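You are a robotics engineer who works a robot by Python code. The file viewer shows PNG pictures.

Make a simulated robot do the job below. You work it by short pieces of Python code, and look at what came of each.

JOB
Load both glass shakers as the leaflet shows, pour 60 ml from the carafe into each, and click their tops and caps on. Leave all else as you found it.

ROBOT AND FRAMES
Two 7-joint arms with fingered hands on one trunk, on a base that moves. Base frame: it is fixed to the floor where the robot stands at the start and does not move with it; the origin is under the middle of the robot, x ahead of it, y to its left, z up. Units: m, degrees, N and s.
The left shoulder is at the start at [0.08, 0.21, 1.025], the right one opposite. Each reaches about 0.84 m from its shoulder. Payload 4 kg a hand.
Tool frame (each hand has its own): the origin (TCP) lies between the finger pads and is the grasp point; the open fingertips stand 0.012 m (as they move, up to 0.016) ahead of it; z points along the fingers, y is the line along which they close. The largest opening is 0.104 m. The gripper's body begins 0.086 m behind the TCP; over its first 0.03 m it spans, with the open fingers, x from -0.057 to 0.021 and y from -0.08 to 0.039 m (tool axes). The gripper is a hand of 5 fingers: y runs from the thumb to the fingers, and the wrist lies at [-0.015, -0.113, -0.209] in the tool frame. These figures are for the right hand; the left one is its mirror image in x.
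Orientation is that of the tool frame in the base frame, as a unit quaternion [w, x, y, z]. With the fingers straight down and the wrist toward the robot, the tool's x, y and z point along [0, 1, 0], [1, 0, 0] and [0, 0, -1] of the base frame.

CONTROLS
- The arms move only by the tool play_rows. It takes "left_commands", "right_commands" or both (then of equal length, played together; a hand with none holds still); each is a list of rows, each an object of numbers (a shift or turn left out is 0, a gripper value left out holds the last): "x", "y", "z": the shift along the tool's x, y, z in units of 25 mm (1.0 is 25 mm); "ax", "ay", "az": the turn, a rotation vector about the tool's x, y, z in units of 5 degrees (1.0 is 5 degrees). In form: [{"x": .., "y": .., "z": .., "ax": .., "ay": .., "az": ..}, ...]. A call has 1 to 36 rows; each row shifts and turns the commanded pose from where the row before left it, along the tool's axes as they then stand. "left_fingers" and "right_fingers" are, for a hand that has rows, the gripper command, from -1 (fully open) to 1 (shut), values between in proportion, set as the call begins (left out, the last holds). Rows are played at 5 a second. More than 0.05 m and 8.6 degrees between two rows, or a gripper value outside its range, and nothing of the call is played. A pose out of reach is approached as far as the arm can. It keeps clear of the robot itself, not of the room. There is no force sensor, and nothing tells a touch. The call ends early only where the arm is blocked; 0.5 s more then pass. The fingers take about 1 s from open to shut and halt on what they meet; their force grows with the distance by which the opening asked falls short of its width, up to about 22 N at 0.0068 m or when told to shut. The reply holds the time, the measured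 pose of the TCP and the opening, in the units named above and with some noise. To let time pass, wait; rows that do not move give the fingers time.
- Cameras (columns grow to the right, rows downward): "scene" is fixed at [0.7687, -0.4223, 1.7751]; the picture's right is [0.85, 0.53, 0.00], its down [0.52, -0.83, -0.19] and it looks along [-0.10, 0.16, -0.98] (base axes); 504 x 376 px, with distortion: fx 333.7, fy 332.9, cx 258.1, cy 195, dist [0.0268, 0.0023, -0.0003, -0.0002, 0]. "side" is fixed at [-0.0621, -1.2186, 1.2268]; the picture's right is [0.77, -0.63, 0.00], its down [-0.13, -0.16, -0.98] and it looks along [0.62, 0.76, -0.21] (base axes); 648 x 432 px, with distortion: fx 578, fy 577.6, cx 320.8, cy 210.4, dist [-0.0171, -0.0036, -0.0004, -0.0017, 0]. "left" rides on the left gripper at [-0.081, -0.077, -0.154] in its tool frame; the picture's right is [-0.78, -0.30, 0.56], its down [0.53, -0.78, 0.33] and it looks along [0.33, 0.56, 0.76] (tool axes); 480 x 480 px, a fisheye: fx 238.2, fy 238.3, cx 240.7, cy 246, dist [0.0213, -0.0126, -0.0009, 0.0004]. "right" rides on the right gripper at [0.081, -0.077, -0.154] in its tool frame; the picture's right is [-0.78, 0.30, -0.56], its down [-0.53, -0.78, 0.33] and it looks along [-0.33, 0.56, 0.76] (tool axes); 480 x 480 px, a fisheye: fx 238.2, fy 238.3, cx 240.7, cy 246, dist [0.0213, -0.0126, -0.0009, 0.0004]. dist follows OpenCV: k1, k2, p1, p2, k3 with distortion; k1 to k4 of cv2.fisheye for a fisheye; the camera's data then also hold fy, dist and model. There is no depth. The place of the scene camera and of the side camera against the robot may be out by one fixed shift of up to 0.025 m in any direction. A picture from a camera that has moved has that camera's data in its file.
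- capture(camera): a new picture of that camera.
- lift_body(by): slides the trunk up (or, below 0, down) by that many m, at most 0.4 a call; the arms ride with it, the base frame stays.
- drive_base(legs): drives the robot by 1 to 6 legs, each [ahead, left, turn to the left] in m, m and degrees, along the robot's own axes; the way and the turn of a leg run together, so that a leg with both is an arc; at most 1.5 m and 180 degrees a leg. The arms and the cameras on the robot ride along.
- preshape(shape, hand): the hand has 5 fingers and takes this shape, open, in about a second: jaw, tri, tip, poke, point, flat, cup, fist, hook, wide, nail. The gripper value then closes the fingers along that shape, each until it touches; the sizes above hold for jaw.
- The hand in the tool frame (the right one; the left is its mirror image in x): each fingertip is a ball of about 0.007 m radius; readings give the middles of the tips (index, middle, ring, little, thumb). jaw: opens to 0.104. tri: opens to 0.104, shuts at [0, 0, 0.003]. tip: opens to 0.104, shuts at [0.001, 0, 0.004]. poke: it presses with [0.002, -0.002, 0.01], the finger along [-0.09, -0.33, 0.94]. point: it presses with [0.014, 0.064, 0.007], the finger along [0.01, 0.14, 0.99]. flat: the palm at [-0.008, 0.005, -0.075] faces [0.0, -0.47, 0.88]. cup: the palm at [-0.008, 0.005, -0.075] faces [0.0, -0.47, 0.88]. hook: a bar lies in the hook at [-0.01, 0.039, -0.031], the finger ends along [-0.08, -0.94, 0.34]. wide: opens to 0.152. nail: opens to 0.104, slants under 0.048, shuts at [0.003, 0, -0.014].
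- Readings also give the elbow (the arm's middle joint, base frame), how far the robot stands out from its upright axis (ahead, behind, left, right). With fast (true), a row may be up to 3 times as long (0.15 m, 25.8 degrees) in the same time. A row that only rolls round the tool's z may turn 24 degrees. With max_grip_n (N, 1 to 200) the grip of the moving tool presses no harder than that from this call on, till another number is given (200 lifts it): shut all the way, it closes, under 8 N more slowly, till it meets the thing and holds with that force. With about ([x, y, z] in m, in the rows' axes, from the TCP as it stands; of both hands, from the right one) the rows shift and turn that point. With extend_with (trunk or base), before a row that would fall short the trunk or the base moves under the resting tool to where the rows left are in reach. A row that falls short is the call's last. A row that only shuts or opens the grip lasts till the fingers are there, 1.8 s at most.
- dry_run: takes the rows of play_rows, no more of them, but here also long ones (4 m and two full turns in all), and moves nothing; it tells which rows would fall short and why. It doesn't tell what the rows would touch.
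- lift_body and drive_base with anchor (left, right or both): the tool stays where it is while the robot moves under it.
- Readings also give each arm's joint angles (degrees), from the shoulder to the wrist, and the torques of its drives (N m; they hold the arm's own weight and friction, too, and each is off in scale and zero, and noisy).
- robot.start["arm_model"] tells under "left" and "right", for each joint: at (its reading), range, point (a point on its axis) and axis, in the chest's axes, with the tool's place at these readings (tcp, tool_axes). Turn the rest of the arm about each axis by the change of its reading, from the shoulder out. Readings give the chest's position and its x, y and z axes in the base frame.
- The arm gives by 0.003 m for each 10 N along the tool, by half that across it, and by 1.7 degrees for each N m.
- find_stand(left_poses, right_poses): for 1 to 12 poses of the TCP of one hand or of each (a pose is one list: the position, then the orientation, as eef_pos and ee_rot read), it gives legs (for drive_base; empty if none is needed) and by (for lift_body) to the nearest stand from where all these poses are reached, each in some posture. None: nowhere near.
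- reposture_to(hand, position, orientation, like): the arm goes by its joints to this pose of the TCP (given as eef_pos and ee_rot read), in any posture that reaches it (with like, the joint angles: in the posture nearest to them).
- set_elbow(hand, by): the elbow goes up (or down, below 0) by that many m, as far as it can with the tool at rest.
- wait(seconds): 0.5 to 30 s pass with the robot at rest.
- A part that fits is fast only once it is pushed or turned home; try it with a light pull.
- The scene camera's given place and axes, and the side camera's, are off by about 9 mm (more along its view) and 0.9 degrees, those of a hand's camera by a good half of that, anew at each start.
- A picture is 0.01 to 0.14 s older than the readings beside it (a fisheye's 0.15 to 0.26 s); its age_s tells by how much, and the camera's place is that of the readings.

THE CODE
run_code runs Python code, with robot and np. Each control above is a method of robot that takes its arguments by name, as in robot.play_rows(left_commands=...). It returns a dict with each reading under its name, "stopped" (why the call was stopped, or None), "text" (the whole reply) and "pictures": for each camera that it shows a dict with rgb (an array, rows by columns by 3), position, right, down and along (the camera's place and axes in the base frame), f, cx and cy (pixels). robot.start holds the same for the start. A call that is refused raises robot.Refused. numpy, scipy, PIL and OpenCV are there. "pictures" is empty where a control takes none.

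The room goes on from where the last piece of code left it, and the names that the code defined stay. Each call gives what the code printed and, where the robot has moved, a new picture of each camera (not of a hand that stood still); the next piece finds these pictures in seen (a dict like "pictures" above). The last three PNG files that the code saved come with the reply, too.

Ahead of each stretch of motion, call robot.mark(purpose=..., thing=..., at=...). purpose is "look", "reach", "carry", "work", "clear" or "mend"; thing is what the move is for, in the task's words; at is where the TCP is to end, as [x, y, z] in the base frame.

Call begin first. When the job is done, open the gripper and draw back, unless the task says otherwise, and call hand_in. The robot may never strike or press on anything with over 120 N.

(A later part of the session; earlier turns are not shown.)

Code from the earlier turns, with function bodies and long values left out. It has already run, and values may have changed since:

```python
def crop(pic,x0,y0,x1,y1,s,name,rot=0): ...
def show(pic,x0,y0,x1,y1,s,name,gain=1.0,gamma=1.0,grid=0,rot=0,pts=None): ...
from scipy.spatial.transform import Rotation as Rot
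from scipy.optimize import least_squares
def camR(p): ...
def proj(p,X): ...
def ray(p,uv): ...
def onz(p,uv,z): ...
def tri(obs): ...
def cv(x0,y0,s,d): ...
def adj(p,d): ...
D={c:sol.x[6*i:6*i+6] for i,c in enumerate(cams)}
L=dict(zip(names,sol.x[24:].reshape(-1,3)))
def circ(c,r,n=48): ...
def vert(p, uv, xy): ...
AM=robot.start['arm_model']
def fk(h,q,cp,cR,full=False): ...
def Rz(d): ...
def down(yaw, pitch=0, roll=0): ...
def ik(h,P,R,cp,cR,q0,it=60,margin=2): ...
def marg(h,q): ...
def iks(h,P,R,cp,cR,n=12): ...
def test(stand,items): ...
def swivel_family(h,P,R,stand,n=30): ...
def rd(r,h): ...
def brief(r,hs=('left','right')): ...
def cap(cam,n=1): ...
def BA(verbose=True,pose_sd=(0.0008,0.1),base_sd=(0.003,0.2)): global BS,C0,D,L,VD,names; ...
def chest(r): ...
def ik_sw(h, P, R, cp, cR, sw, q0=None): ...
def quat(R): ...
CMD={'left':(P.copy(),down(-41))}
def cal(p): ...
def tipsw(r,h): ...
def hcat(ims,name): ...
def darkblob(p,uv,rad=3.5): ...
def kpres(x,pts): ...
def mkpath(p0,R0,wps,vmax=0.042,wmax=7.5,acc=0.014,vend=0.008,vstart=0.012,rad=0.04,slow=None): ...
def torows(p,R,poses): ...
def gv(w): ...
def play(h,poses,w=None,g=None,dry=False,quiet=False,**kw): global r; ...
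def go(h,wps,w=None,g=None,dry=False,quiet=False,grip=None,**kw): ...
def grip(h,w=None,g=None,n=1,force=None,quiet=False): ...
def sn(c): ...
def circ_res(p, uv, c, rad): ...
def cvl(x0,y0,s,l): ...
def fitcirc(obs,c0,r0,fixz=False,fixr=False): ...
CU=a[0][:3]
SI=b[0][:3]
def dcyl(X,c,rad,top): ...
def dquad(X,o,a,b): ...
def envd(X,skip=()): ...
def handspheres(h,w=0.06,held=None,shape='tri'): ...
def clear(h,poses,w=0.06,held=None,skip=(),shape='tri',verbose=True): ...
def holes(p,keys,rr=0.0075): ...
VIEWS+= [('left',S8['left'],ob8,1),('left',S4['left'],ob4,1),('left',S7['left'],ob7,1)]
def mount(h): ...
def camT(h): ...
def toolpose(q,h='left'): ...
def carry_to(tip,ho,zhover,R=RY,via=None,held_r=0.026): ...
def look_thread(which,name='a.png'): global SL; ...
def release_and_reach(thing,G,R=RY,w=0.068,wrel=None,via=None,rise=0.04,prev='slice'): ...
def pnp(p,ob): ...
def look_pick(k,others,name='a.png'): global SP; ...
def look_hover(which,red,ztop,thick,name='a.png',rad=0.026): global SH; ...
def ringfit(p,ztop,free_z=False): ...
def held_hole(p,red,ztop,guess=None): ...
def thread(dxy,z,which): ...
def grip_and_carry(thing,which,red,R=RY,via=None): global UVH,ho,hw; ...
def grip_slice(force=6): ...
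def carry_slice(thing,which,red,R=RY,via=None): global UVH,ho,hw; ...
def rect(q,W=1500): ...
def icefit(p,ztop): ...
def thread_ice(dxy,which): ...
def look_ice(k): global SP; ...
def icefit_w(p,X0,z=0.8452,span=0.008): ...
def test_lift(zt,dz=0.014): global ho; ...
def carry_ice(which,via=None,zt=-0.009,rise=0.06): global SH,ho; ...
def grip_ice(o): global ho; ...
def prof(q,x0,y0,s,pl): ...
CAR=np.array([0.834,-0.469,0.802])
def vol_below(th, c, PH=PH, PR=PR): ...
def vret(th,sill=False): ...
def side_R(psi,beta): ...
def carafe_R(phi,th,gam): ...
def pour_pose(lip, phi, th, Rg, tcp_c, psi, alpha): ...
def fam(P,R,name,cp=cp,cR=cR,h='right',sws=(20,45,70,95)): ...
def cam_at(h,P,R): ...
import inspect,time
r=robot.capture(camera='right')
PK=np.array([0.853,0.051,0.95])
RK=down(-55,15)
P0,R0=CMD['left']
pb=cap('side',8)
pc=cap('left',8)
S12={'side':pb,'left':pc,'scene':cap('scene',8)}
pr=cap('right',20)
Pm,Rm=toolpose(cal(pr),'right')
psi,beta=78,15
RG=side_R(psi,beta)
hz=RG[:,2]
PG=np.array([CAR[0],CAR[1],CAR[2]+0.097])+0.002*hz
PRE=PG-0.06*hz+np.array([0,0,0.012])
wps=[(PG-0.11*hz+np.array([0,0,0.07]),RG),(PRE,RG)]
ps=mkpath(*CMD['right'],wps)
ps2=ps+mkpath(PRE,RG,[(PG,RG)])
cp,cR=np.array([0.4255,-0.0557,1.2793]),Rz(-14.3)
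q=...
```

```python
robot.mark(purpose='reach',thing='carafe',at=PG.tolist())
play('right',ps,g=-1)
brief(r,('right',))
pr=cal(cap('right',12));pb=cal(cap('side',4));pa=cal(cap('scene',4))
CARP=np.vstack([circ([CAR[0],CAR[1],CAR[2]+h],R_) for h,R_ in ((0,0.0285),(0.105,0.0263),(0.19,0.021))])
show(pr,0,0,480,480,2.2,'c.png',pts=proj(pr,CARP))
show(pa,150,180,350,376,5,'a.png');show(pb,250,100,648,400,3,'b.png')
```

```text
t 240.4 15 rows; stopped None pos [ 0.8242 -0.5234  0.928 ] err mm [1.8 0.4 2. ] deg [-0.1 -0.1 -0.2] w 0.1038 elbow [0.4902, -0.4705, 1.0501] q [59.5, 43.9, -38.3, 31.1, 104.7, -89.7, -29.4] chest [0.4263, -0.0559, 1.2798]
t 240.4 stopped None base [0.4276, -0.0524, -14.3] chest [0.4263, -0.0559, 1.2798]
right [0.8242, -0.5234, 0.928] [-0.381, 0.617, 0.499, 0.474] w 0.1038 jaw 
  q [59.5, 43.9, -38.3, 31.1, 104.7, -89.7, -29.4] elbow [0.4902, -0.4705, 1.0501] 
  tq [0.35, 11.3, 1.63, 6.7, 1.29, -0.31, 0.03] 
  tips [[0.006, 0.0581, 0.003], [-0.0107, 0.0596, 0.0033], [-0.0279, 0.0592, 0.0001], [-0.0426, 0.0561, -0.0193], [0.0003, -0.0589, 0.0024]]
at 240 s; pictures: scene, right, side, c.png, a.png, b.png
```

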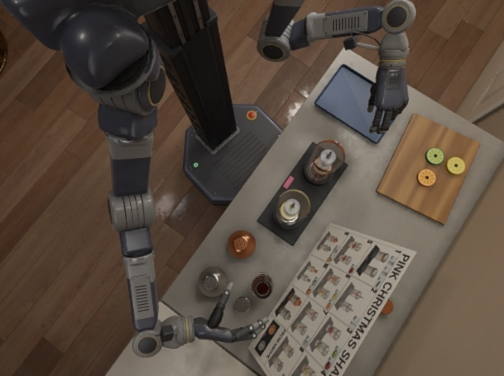

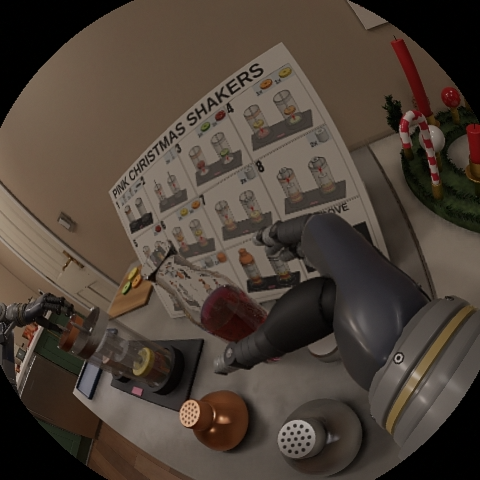

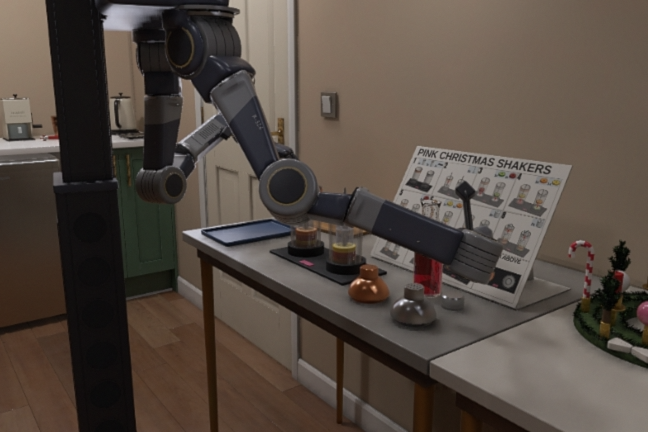

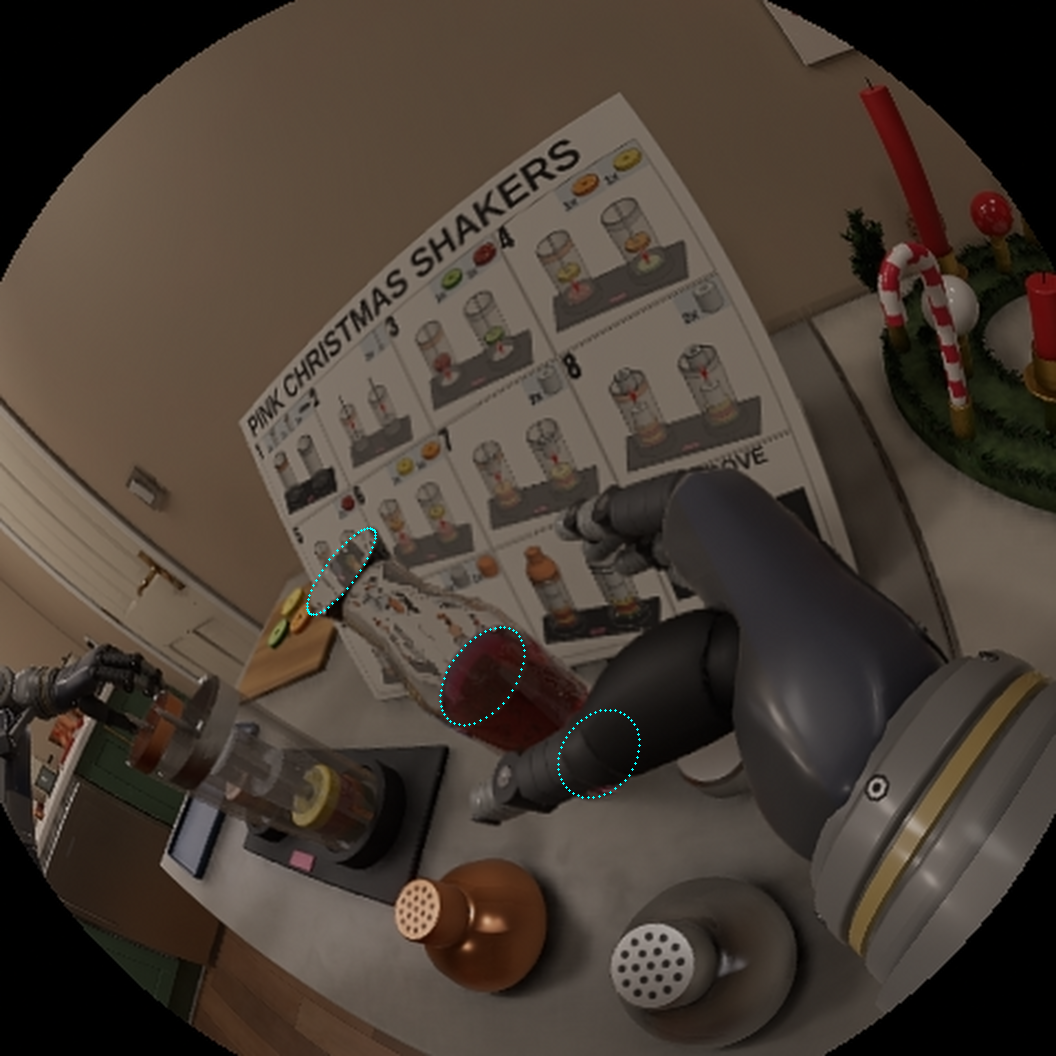

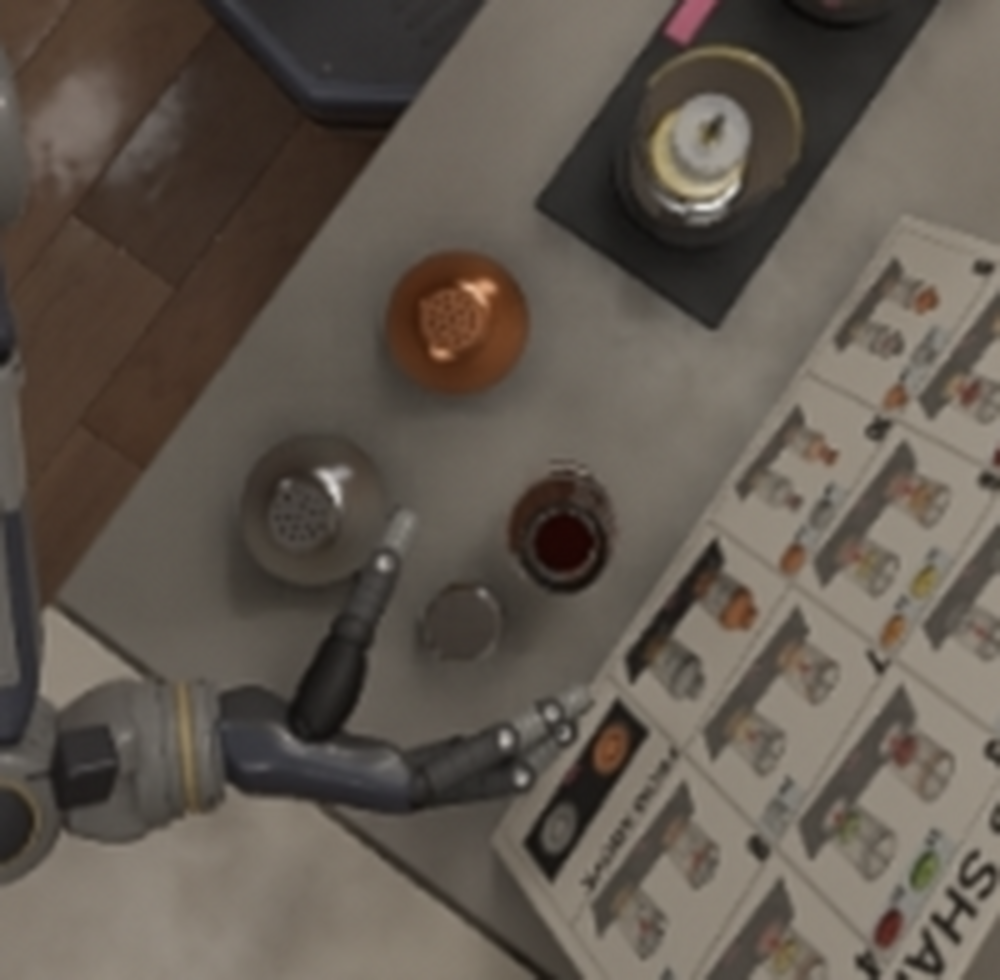

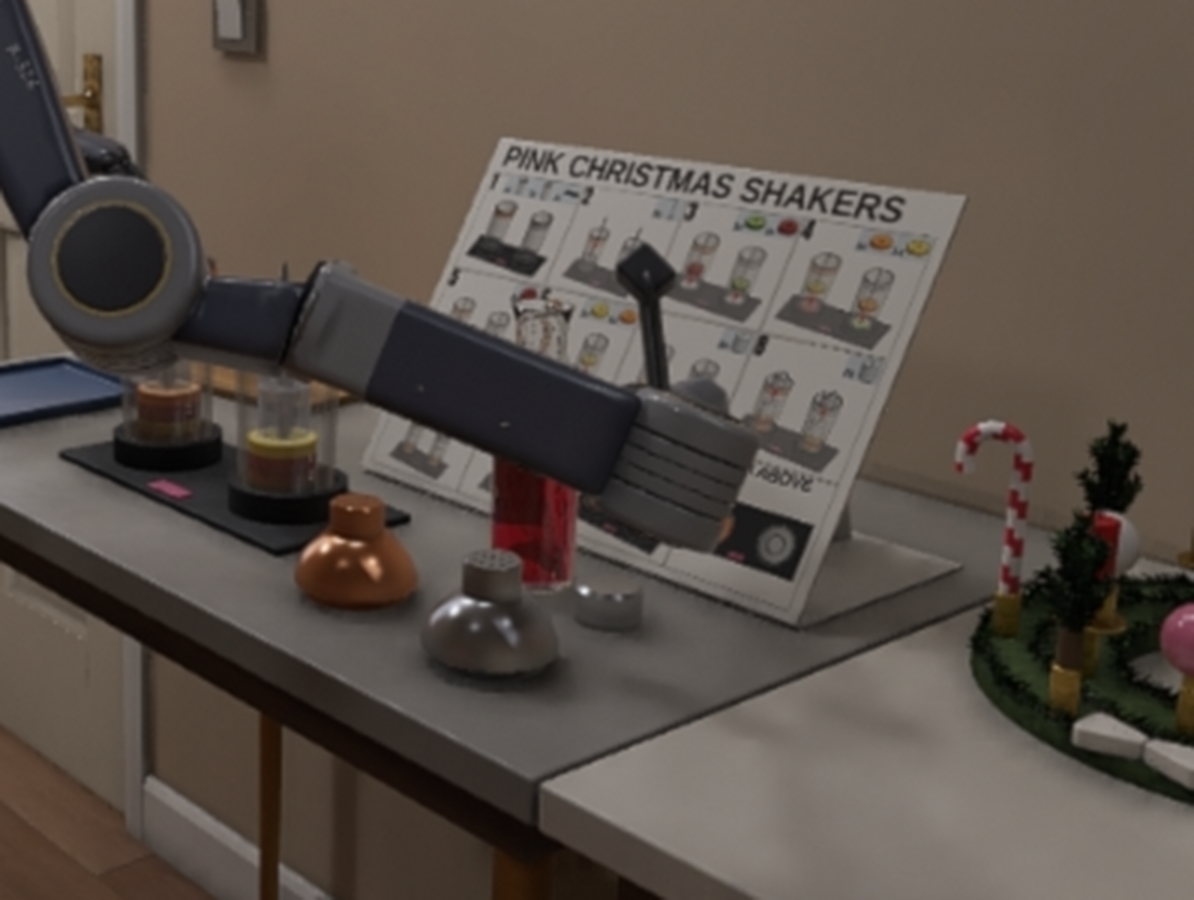

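```python
print({k:np.round(v,4).tolist() for k,v in L.items()})
print(D)
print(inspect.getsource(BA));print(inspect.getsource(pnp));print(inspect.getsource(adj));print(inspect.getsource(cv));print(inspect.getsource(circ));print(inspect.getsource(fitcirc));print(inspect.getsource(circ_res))
print(VIEWS.keys() if isinstance(VIEWS,dict) else len(VIEWS)); print(VD.keys() if isinstance(VD,dict) else VD)
R1raw=cap('right',24);R1=cal(R1raw)
pts=proj(R1,np.array(list(L.values())))
show(R1,60,280,380,480,4,'a.png',gain=1.5,pts=pts,grid=20)
show(R1,90,30,410,350,4,'b.png',gain=1.5,pts=pts,grid=20)
```

```text
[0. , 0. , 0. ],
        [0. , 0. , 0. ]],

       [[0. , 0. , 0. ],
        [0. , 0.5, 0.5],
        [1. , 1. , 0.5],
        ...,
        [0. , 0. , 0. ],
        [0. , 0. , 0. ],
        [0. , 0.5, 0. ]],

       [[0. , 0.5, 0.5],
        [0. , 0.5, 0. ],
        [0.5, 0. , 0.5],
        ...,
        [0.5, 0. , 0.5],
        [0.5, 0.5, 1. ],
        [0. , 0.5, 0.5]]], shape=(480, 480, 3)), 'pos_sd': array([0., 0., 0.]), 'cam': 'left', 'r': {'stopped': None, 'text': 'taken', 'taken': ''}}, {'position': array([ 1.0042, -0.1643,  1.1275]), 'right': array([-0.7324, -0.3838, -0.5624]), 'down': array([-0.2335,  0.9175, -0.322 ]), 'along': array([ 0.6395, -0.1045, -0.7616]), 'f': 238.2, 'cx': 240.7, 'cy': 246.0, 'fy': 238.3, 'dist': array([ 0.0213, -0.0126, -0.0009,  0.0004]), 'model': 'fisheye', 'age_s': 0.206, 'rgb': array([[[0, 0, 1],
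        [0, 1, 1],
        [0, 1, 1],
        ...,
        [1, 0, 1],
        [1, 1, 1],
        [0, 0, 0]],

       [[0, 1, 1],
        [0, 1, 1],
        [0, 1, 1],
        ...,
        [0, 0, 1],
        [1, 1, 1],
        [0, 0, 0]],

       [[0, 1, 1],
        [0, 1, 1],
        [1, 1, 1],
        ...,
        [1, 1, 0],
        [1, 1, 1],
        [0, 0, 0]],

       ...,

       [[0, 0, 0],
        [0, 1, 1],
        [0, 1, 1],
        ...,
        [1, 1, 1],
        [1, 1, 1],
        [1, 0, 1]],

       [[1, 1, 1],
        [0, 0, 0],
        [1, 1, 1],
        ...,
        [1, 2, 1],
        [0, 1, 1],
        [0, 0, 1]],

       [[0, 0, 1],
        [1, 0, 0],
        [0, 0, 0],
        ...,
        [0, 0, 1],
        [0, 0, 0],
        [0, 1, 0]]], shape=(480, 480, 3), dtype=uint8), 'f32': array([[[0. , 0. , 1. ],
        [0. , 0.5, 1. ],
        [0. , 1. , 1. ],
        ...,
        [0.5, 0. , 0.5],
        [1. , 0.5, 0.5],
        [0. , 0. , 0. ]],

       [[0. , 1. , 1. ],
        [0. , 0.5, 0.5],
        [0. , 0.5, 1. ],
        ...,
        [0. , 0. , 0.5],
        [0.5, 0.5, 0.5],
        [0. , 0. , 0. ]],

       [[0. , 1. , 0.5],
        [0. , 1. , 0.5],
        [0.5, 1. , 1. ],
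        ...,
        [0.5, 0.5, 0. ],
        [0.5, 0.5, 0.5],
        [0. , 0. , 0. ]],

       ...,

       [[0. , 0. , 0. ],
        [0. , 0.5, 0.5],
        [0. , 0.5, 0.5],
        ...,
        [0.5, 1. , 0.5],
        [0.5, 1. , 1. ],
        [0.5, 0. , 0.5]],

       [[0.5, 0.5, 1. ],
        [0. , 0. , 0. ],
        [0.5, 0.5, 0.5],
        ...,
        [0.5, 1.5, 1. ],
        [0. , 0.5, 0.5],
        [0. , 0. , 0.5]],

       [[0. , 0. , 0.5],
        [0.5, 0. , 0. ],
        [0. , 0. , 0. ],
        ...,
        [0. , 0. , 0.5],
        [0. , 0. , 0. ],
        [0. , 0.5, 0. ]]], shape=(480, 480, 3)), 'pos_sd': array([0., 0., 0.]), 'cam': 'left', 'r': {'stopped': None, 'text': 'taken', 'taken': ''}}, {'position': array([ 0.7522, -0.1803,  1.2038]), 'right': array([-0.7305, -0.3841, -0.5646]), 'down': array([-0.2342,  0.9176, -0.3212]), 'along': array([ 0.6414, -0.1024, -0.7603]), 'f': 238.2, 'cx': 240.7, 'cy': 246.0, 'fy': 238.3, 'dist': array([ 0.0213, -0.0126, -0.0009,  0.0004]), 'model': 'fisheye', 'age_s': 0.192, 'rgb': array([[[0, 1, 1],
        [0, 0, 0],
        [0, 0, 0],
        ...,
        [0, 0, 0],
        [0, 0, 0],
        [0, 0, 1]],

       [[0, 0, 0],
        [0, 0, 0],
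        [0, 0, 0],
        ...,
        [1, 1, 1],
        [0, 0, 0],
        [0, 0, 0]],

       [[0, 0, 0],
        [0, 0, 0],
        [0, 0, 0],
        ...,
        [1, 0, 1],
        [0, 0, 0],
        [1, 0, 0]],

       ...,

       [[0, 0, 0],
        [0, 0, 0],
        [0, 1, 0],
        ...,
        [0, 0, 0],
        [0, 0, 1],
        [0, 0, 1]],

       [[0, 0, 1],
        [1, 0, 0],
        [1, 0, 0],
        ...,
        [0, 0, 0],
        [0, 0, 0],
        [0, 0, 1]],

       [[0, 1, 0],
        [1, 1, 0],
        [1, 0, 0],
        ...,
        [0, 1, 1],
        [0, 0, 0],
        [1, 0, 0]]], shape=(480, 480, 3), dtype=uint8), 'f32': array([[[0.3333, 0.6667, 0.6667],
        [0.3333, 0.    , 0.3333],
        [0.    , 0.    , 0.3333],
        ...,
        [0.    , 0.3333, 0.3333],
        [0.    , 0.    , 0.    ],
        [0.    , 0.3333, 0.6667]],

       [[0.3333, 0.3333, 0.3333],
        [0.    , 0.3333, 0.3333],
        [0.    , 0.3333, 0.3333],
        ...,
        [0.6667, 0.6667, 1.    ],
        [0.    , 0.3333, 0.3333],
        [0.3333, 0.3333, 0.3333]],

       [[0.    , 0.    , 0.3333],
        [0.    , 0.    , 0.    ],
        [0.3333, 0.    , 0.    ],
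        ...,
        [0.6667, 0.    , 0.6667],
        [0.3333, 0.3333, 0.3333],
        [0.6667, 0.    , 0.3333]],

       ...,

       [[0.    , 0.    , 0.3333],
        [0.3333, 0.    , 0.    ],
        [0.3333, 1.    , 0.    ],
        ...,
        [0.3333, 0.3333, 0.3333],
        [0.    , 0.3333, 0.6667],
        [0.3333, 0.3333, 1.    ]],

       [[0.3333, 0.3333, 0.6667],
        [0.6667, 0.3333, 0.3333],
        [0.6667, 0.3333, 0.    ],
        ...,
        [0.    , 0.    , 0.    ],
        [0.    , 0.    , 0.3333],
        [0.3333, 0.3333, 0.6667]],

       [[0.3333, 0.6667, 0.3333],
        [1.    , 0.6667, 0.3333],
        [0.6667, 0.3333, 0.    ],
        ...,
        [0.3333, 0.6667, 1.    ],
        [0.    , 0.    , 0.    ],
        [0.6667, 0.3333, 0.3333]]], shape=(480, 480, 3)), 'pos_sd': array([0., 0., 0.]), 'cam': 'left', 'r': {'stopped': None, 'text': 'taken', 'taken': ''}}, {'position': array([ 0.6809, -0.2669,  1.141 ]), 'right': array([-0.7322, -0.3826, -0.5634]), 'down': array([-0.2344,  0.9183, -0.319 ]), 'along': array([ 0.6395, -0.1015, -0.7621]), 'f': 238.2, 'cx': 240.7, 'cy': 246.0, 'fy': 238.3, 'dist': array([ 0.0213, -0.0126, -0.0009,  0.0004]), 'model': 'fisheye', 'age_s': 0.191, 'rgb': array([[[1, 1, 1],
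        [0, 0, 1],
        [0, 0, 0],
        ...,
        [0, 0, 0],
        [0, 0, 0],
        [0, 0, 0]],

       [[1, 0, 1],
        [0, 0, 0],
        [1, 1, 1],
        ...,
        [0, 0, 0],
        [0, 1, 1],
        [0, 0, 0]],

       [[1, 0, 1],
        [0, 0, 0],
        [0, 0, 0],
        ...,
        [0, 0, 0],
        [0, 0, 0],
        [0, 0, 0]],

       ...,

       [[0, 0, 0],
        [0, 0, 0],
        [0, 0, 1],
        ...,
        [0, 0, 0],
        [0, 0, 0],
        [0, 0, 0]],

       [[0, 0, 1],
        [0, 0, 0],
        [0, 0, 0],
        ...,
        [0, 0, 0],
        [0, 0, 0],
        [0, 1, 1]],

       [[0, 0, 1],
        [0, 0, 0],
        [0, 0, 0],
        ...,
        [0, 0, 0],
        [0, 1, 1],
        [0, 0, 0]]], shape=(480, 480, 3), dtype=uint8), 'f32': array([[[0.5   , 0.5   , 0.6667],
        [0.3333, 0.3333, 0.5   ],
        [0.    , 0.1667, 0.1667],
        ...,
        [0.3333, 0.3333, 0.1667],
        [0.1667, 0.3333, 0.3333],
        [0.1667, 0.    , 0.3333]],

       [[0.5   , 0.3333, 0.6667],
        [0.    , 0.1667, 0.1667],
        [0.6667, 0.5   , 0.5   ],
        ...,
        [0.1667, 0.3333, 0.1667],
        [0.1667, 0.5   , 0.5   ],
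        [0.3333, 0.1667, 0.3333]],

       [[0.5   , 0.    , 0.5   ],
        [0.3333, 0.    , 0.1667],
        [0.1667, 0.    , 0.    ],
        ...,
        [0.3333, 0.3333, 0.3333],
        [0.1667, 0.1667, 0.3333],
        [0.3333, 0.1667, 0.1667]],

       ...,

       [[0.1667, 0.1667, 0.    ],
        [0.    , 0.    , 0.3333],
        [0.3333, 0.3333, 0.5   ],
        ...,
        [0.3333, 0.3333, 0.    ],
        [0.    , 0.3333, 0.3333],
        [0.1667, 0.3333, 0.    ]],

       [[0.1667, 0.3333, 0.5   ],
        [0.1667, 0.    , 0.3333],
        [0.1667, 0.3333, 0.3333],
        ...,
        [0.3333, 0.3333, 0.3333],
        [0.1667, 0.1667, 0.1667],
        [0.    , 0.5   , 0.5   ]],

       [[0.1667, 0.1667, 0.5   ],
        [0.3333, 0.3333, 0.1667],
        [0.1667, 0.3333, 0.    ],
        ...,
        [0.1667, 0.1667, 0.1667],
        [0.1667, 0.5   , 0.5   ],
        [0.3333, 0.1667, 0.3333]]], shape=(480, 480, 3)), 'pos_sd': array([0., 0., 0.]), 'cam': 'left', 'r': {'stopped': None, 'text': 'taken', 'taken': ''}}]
at 240 s; pictures: a.png, b.png
```

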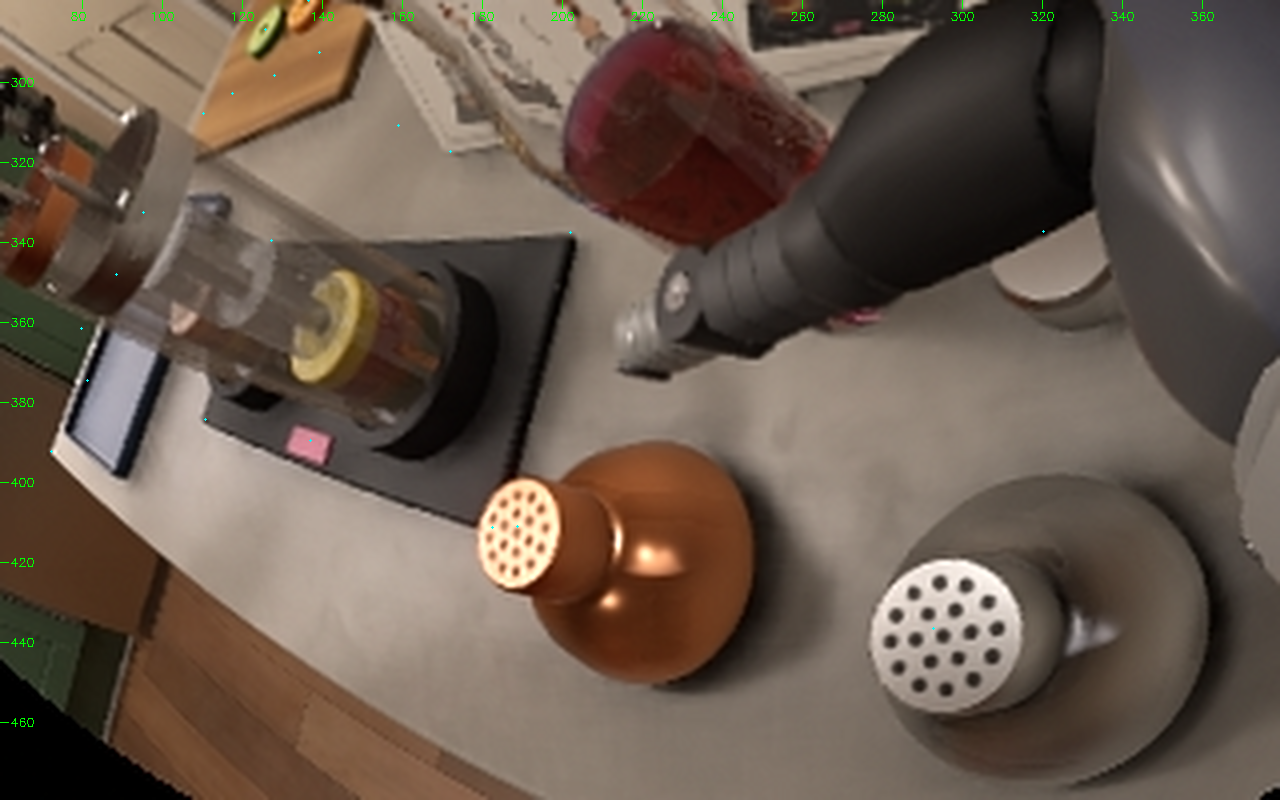

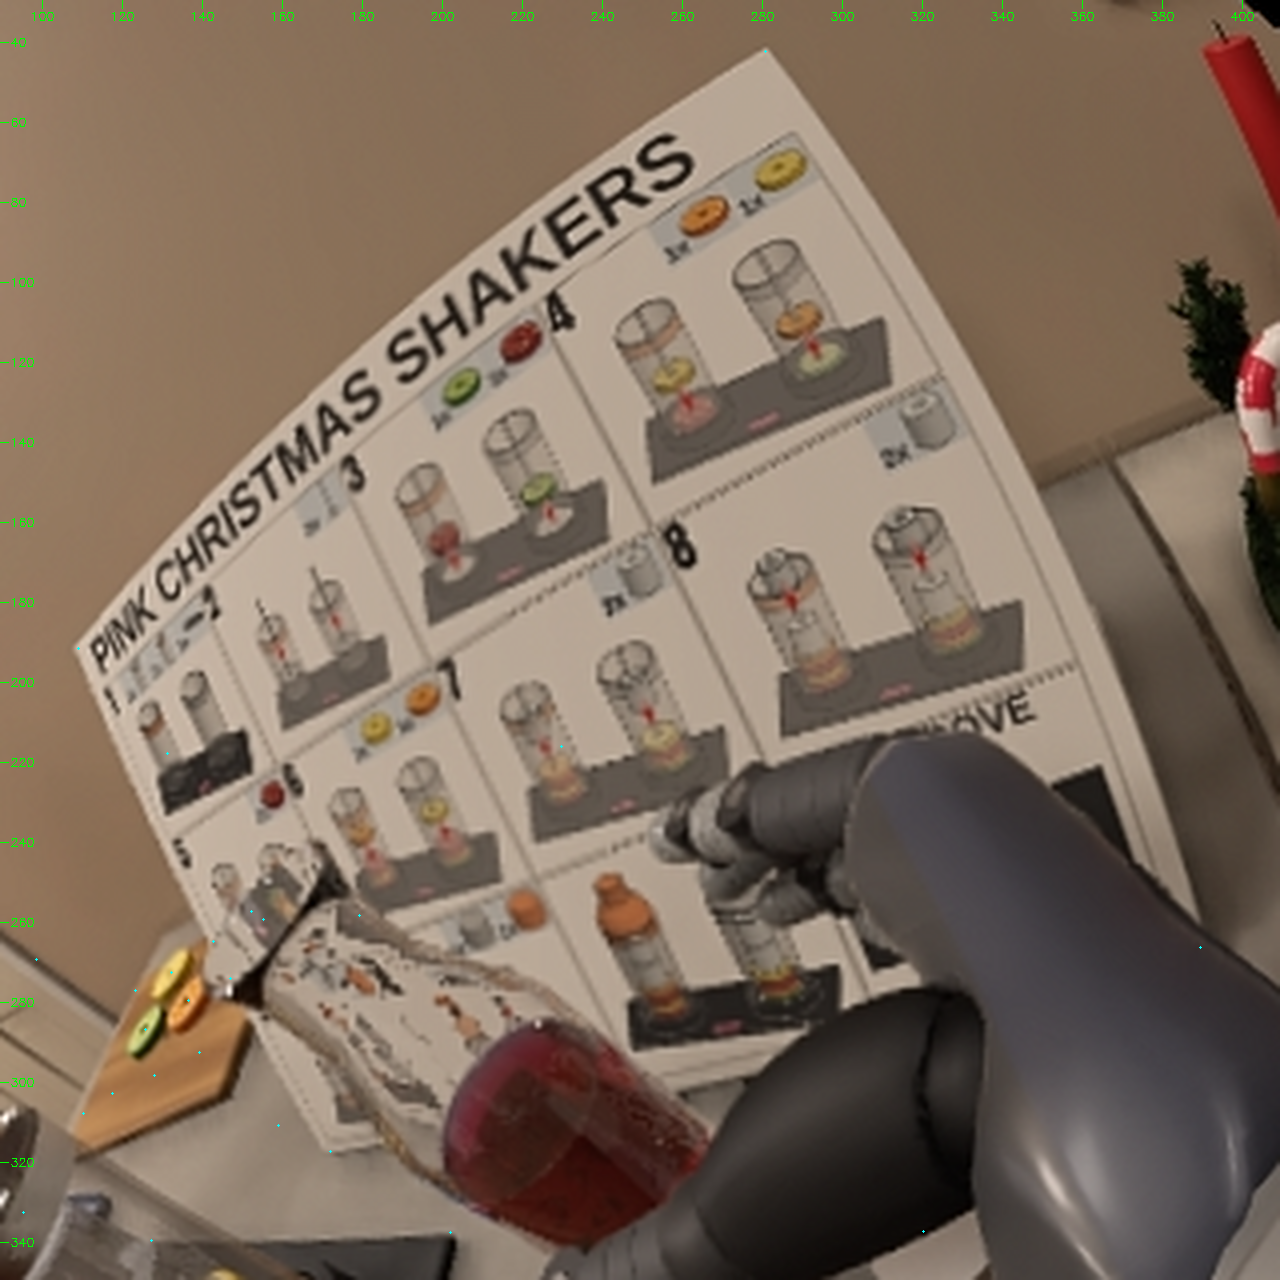

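```python
ob={**cv(60,280,4,{'Ct':(517,534),'St':(943,636),'Mfr':(574,236),'pink':(310,444),'Mnl':(203,418),'tc':(51,451)}),
    **cv(90,30,4,{'Ltr':(767,47),'Ltl':(73,648),'Lbl':(328,1153),'G1':(146,1031),'O3':(187,1002),'Y3':(171,975)})}
print({k:np.round(np.array(v)-proj(R1,L[k])[0],1).tolist() for k,v in ob.items()})
ob.pop('Y3');
X=np.array([L[k] for k in ob]);uv=np.array(list(ob.values()))
f=lambda d:np.r_[((proj(adj(R1raw,d),X)-uv)/0.3).ravel(),d[:3]/0.005,d[3:]/np.radians(0.6)]
s=least_squares(f,np.zeros(6),x_scale=0.001,loss='soft_l1');print(np.round(s.x,4),np.round(s.fun,1))
R1n=adj(R1raw,s.x);Dr1=s.x.copy()
print(R1n['position'],R1['position'],R1raw['position'])
print(toolpose(R1,'right')[0]-CMD['right'][0])
Pt,Rt=toolpose(R1,'right')
tips=np.array([[0.006,0.0581,0.003],[0.0003,-0.0589,0.0024]])@Rt.T+Pt
CARP=np.vstack([circ([CAR[0],CAR[1],CAR[2]+h],R_,72) for h,R_ in ((0,0.0285),(0.105,0.0263),(0.19,0.021))])
show(R1n,130,220,290,380,7,'a.png',gain=1.7,pts=np.vstack([proj(R1n,CARP),proj(R1n,tips)]),grid=10)
show(R1n,180,265,280,355,11,'b.png',gain=2.2,grid=10)
```

```text
{'Ct': [-0.0, 1.8], 'St': [2.4, 1.9], 'Mfr': [1.0, 1.0], 'pink': [-0.0, 0.8], 'Mnl': [-0.7, -0.5], 'tc': [-0.1, -0.1], 'Ltr': [0.4, -1.2], 'Ltl': [-1.4, -0.0], 'Lbl': [-0.7, 0.3], 'G1': [-13.4, -5.4], 'O3': [-10.8, 5.8], 'Y3': [-10.6, 8.3]}
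[-0.0058 -0.0076 -0.0072 -0.006   0.002   0.0029] [  3.1   0.   -1.6  -0.1  -4.   -1.1  -0.5  -0.    0.7   3.5  -1.6   1.8   0.7  -0.2  -1.   -0.5  -0.   -0.   40.9  17.9  31.8 -20.3  -1.2  -1.5  -1.4  -0.6
   0.2   0.3]
[ 0.7207 -0.6331  1.0571] [ 0.7174 -0.635   1.055 ] [ 0.7209 -0.6313  1.0453]
[0.0008 0.001  0.0011]
at 240 s; pictures: a.png, b.png
```

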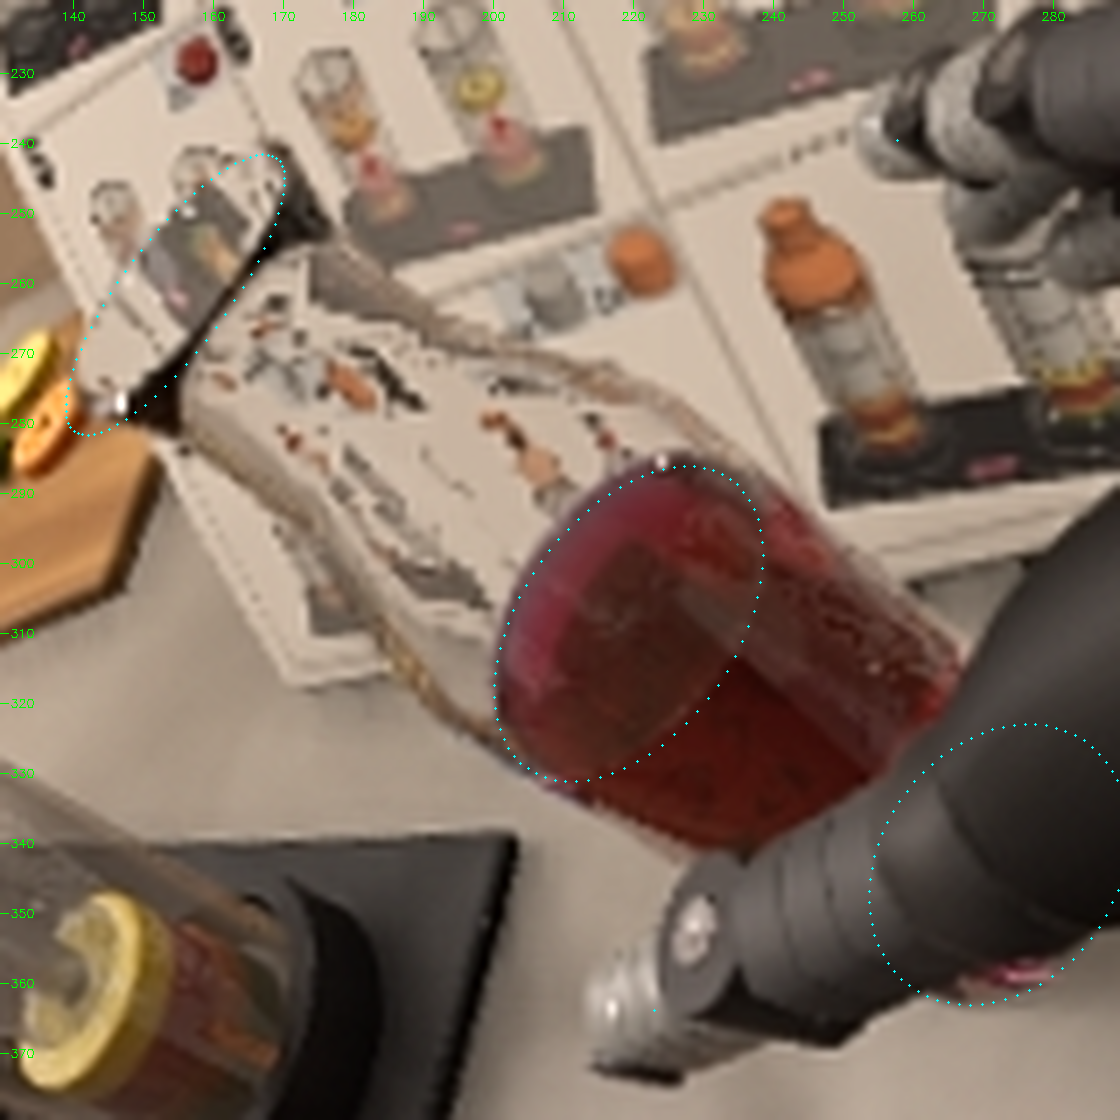

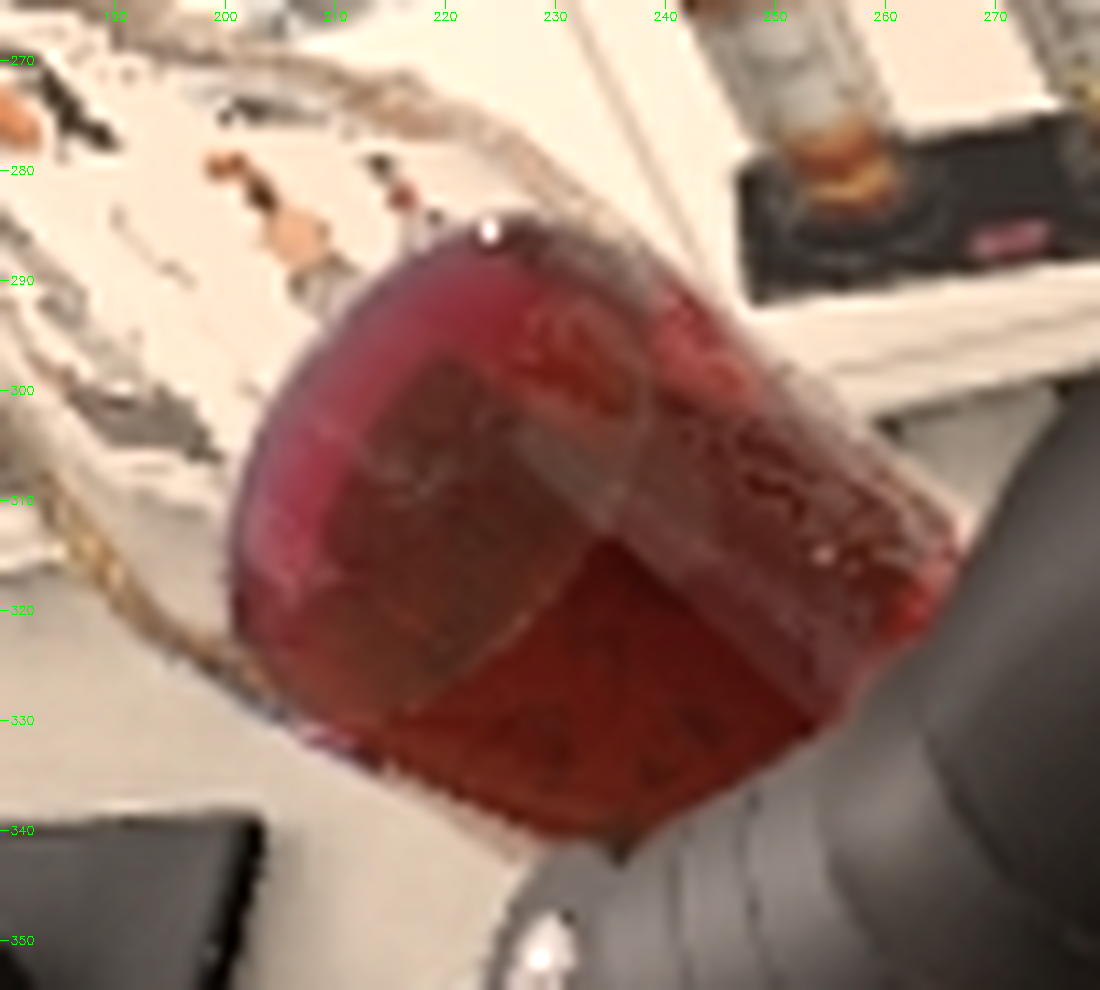

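```python
ob={**cv(60,280,4,{'Ct':(517,534),'St':(943,636),'Mfr':(574,236),'pink':(310,444),'Mnl':(203,418),'tc':(51,451)}),
    **cv(90,30,4,{'Ltr':(767,47),'Ltl':(73,648),'Lbl':(328,1153),'G2':(146,1031),'O2':(187,1002),'Y2':(171,975)})}
X=np.array([L[k] for k in ob]);uv=np.array(list(ob.values()))
f=lambda d:np.r_[((proj(adj(R1raw,d),X)-uv)/0.3).ravel(),d[:3]/0.005,d[3:]/np.radians(0.6)]
s=least_squares(f,np.zeros(6),x_scale=0.001,loss='soft_l1');print(np.round(s.x,4),np.round(s.fun,1))
Dold=D['right'].copy();D['right']=s.x.copy();R1=cal(R1raw)
print(toolpose(R1,'right')[0]-CMD['right'][0])
near=cvl(180,265,11,[(400,720),(470,688),(530,632),(580,560),(620,490),(645,420),(648,350)])
far=cvl(180,265,11,[(232,600),(232,520),(258,440),(320,345),(400,265),(480,218),(560,225)])
print(fitcirc([(R1,np.vstack([near,far]))],np.array([CAR[0],CAR[1],0.907]),0.0263,fixz=True))
print(fitcirc([(R1,np.vstack([near,far]))],np.array([CAR[0],CAR[1],0.907]),0.0263,fixr=True))
show(cal(S12['side']),405,185,455,305,10,'a.png',gain=1.4,grid=10,pts=proj(cal(S12['side']),np.vstack([circ([CAR[0],CAR[1],0.907],0.0263,24),circ([CAR[0],CAR[1],0.802],0.0285,24)])))
```

```text
[-0.0042 -0.0045 -0.0067  0.0014 -0.0048  0.0017] [ 1.2 -0.7 -2.4  0.1 -2.7 -0.8 -0.3  0.5  1.5  4.3 -0.3  2.7  0.5 -0.7  2.9 -0.1  2.   0.8 -1.3 -0.3  0.1  0.1 -0.7 -0.9 -0.8 -0.9 -1.3  0.1 -0.5  0.2]
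[0.0008 0.001  0.0011]
(array([ 0.8343, -0.4688,  0.907 ,  0.0269]), array([-0.5, -0.7, -0.2,  0.4,  0.3,  0.1,  0.5,  0.9,  0.2, -0.1, -0. , -0.4, -0.9,  0.3,  0. ,  0. ]))
(array([ 0.8317, -0.4726,  0.9104,  0.0263]), array([-0.5, -0.7, -0.2,  0.4,  0.3,  0.1,  0.5,  0.9,  0.2, -0.1, -0. , -0.4, -0.9,  0.3,  0. ,  0. ]))
at 240 s; pictures: a.png
```

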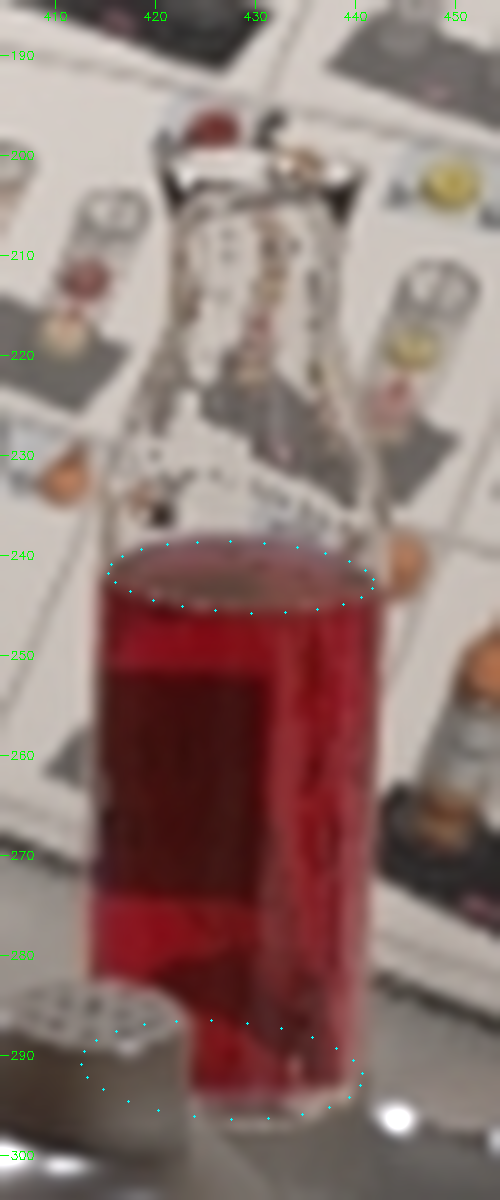

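```python
hh=np.array([np.cos(np.radians(psi)),np.sin(np.radians(psi)),0])
PG=np.array([0.8342,-0.4689,0.802+0.087])+0.003*hh-np.array([0.0008,0.001,0.0011])
ps=mkpath(*CMD['right'],[(PG,RG)],vmax=0.022,vstart=0.008,vend=0.006)
print(len(ps));c=clear('right',ps,w=0.104,shape='jaw',skip=('carafe',));clear('right',ps,w=0.104,shape='jaw')
assert c>0.006 and play('right',ps,dry=True)
robot.mark(purpose='reach',thing='carafe',at=PG.tolist())
play('right',ps)
R2=cal(cap('right',12))
grip('right',g=1)
brief(r,('right',))
R3=cal(cap('right',24))
CARP=np.vstack([circ([CAR[0],CAR[1],CAR[2]+h],R_,72) for h,R_ in ((0,0.0285),(0.105,0.0266),(0.19,0.021))])
hcat([show(p,90,170,330,410,3.3,None,gain=1.7,pts=proj(p,CARP),grid=20) for p in (R2,R3)],'a.png')
```

```text
5
clearance [('St', (0.01, 4, 28)), ('leaflet', (0.017, 4, 13)), ('Scap', (0.021, 4, 21)), ('Ct', (0.027, 4, 16))]
clearance [('carafe', (0.0, 4, 22)), ('St', (0.01, 4, 28)), ('leaflet', (0.017, 4, 13)), ('Scap', (0.021, 4, 21))]
5 rows: every row is in reach
t 241.7 5 rows; stopped None pos [ 0.8351 -0.4635  0.8911] err mm [1.1 3.5 3.2] deg [-0.  -0.2 -0. ] w 0.1038 elbow [0.4788, -0.4355, 1.0265] q [59.1, 35.3, -41.4, 38.0, 104.3, -83.3, -30.6] chest [0.4264, -0.0556, 1.2801]
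t 244.4 1 rows; stopped None pos [ 0.8352 -0.4638  0.8916] err mm [1.2 3.2 3.7] deg [-0.1 -0.2 -0.1] w 0.0468 elbow [0.4824, -0.4374, 1.0281] q [59.1, 35.3, -41.4, 38.0, 104.3, -83.4, -30.7] chest [0.4265, -0.0555, 1.2801]
t 244.4 stopped None base [0.4276, -0.0524, -14.3] chest [0.4265, -0.0555, 1.2801]
right [0.8352, -0.4638, 0.8916] [-0.381, 0.616, 0.5, 0.474] w 0.0468 jaw 
  q [59.1, 35.3, -41.4, 38.0, 104.3, -83.4, -30.7] elbow [0.4824, -0.4374, 1.0281] 
  tq [0.29, 10.58, 1.9, 5.92, 1.22, -0.28, 0.06] 
  tips [[0.0058, 0.0304, 0.0044], [-0.0106, 0.033, 0.0047], [-0.0279, 0.0322, 0.0], [-0.0429, 0.0296, -0.0118], [0.0, -0.0316, 0.0028]]
at 244 s; pictures: scene, right, side, a.png
```

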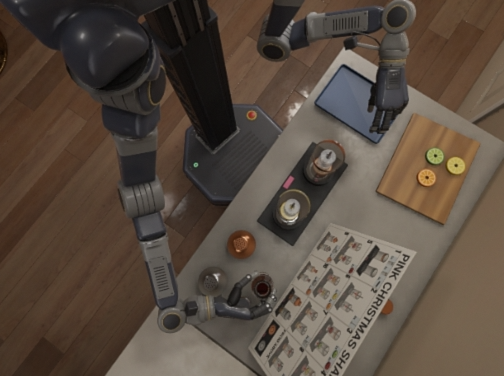

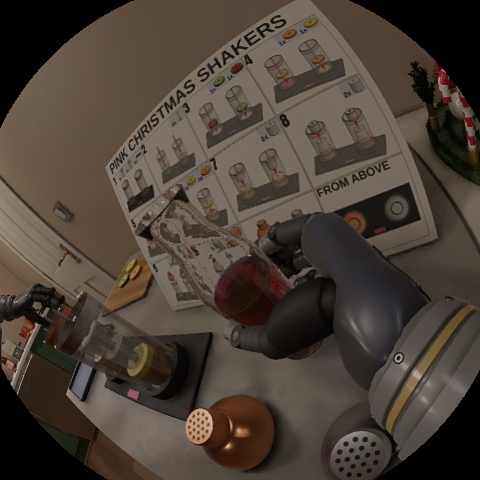

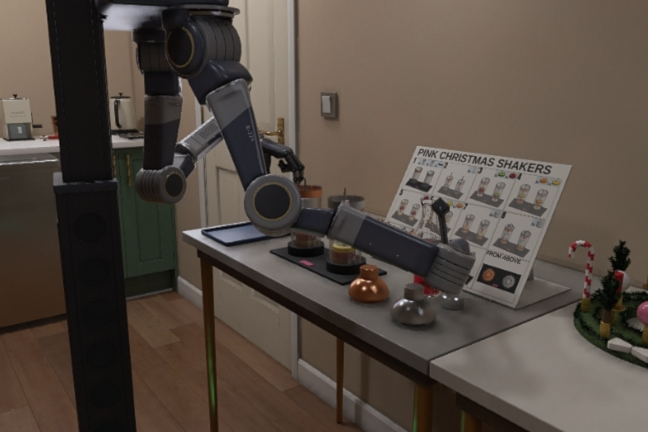

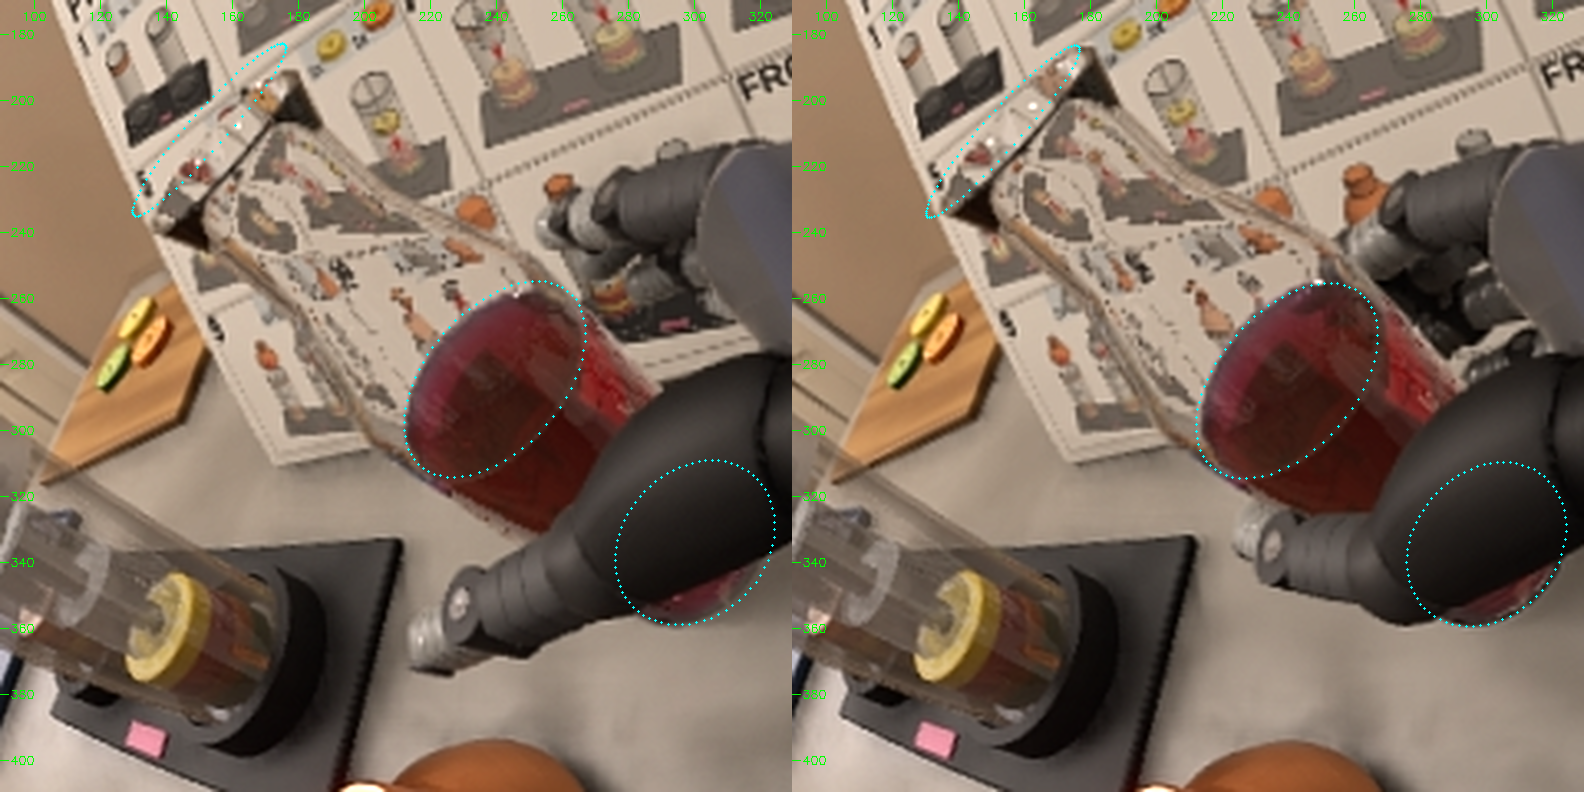

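```python
show(R2,195,240,305,345,10,'a.png',gain=2.2,grid=10)
show(R3,195,240,305,345,10,'b.png',gain=2.2,grid=10)
show(R3,120,170,210,260,10,'c.png',gain=1.5,grid=10)
for p in (R2,R3):
    Pt,Rt=toolpose(p,'right');print(Pt,np.degrees(Rot.from_matrix(Rt@RG.T).as_rotvec()))
```

```text
[ 0.8353 -0.4645  0.889 ] [-0.1045 -0.0517  0.0074]
[ 0.8354 -0.4648  0.8895] [-0.2037 -0.1945 -0.005 ]
at 244 s; pictures: a.png, b.png, c.png
```

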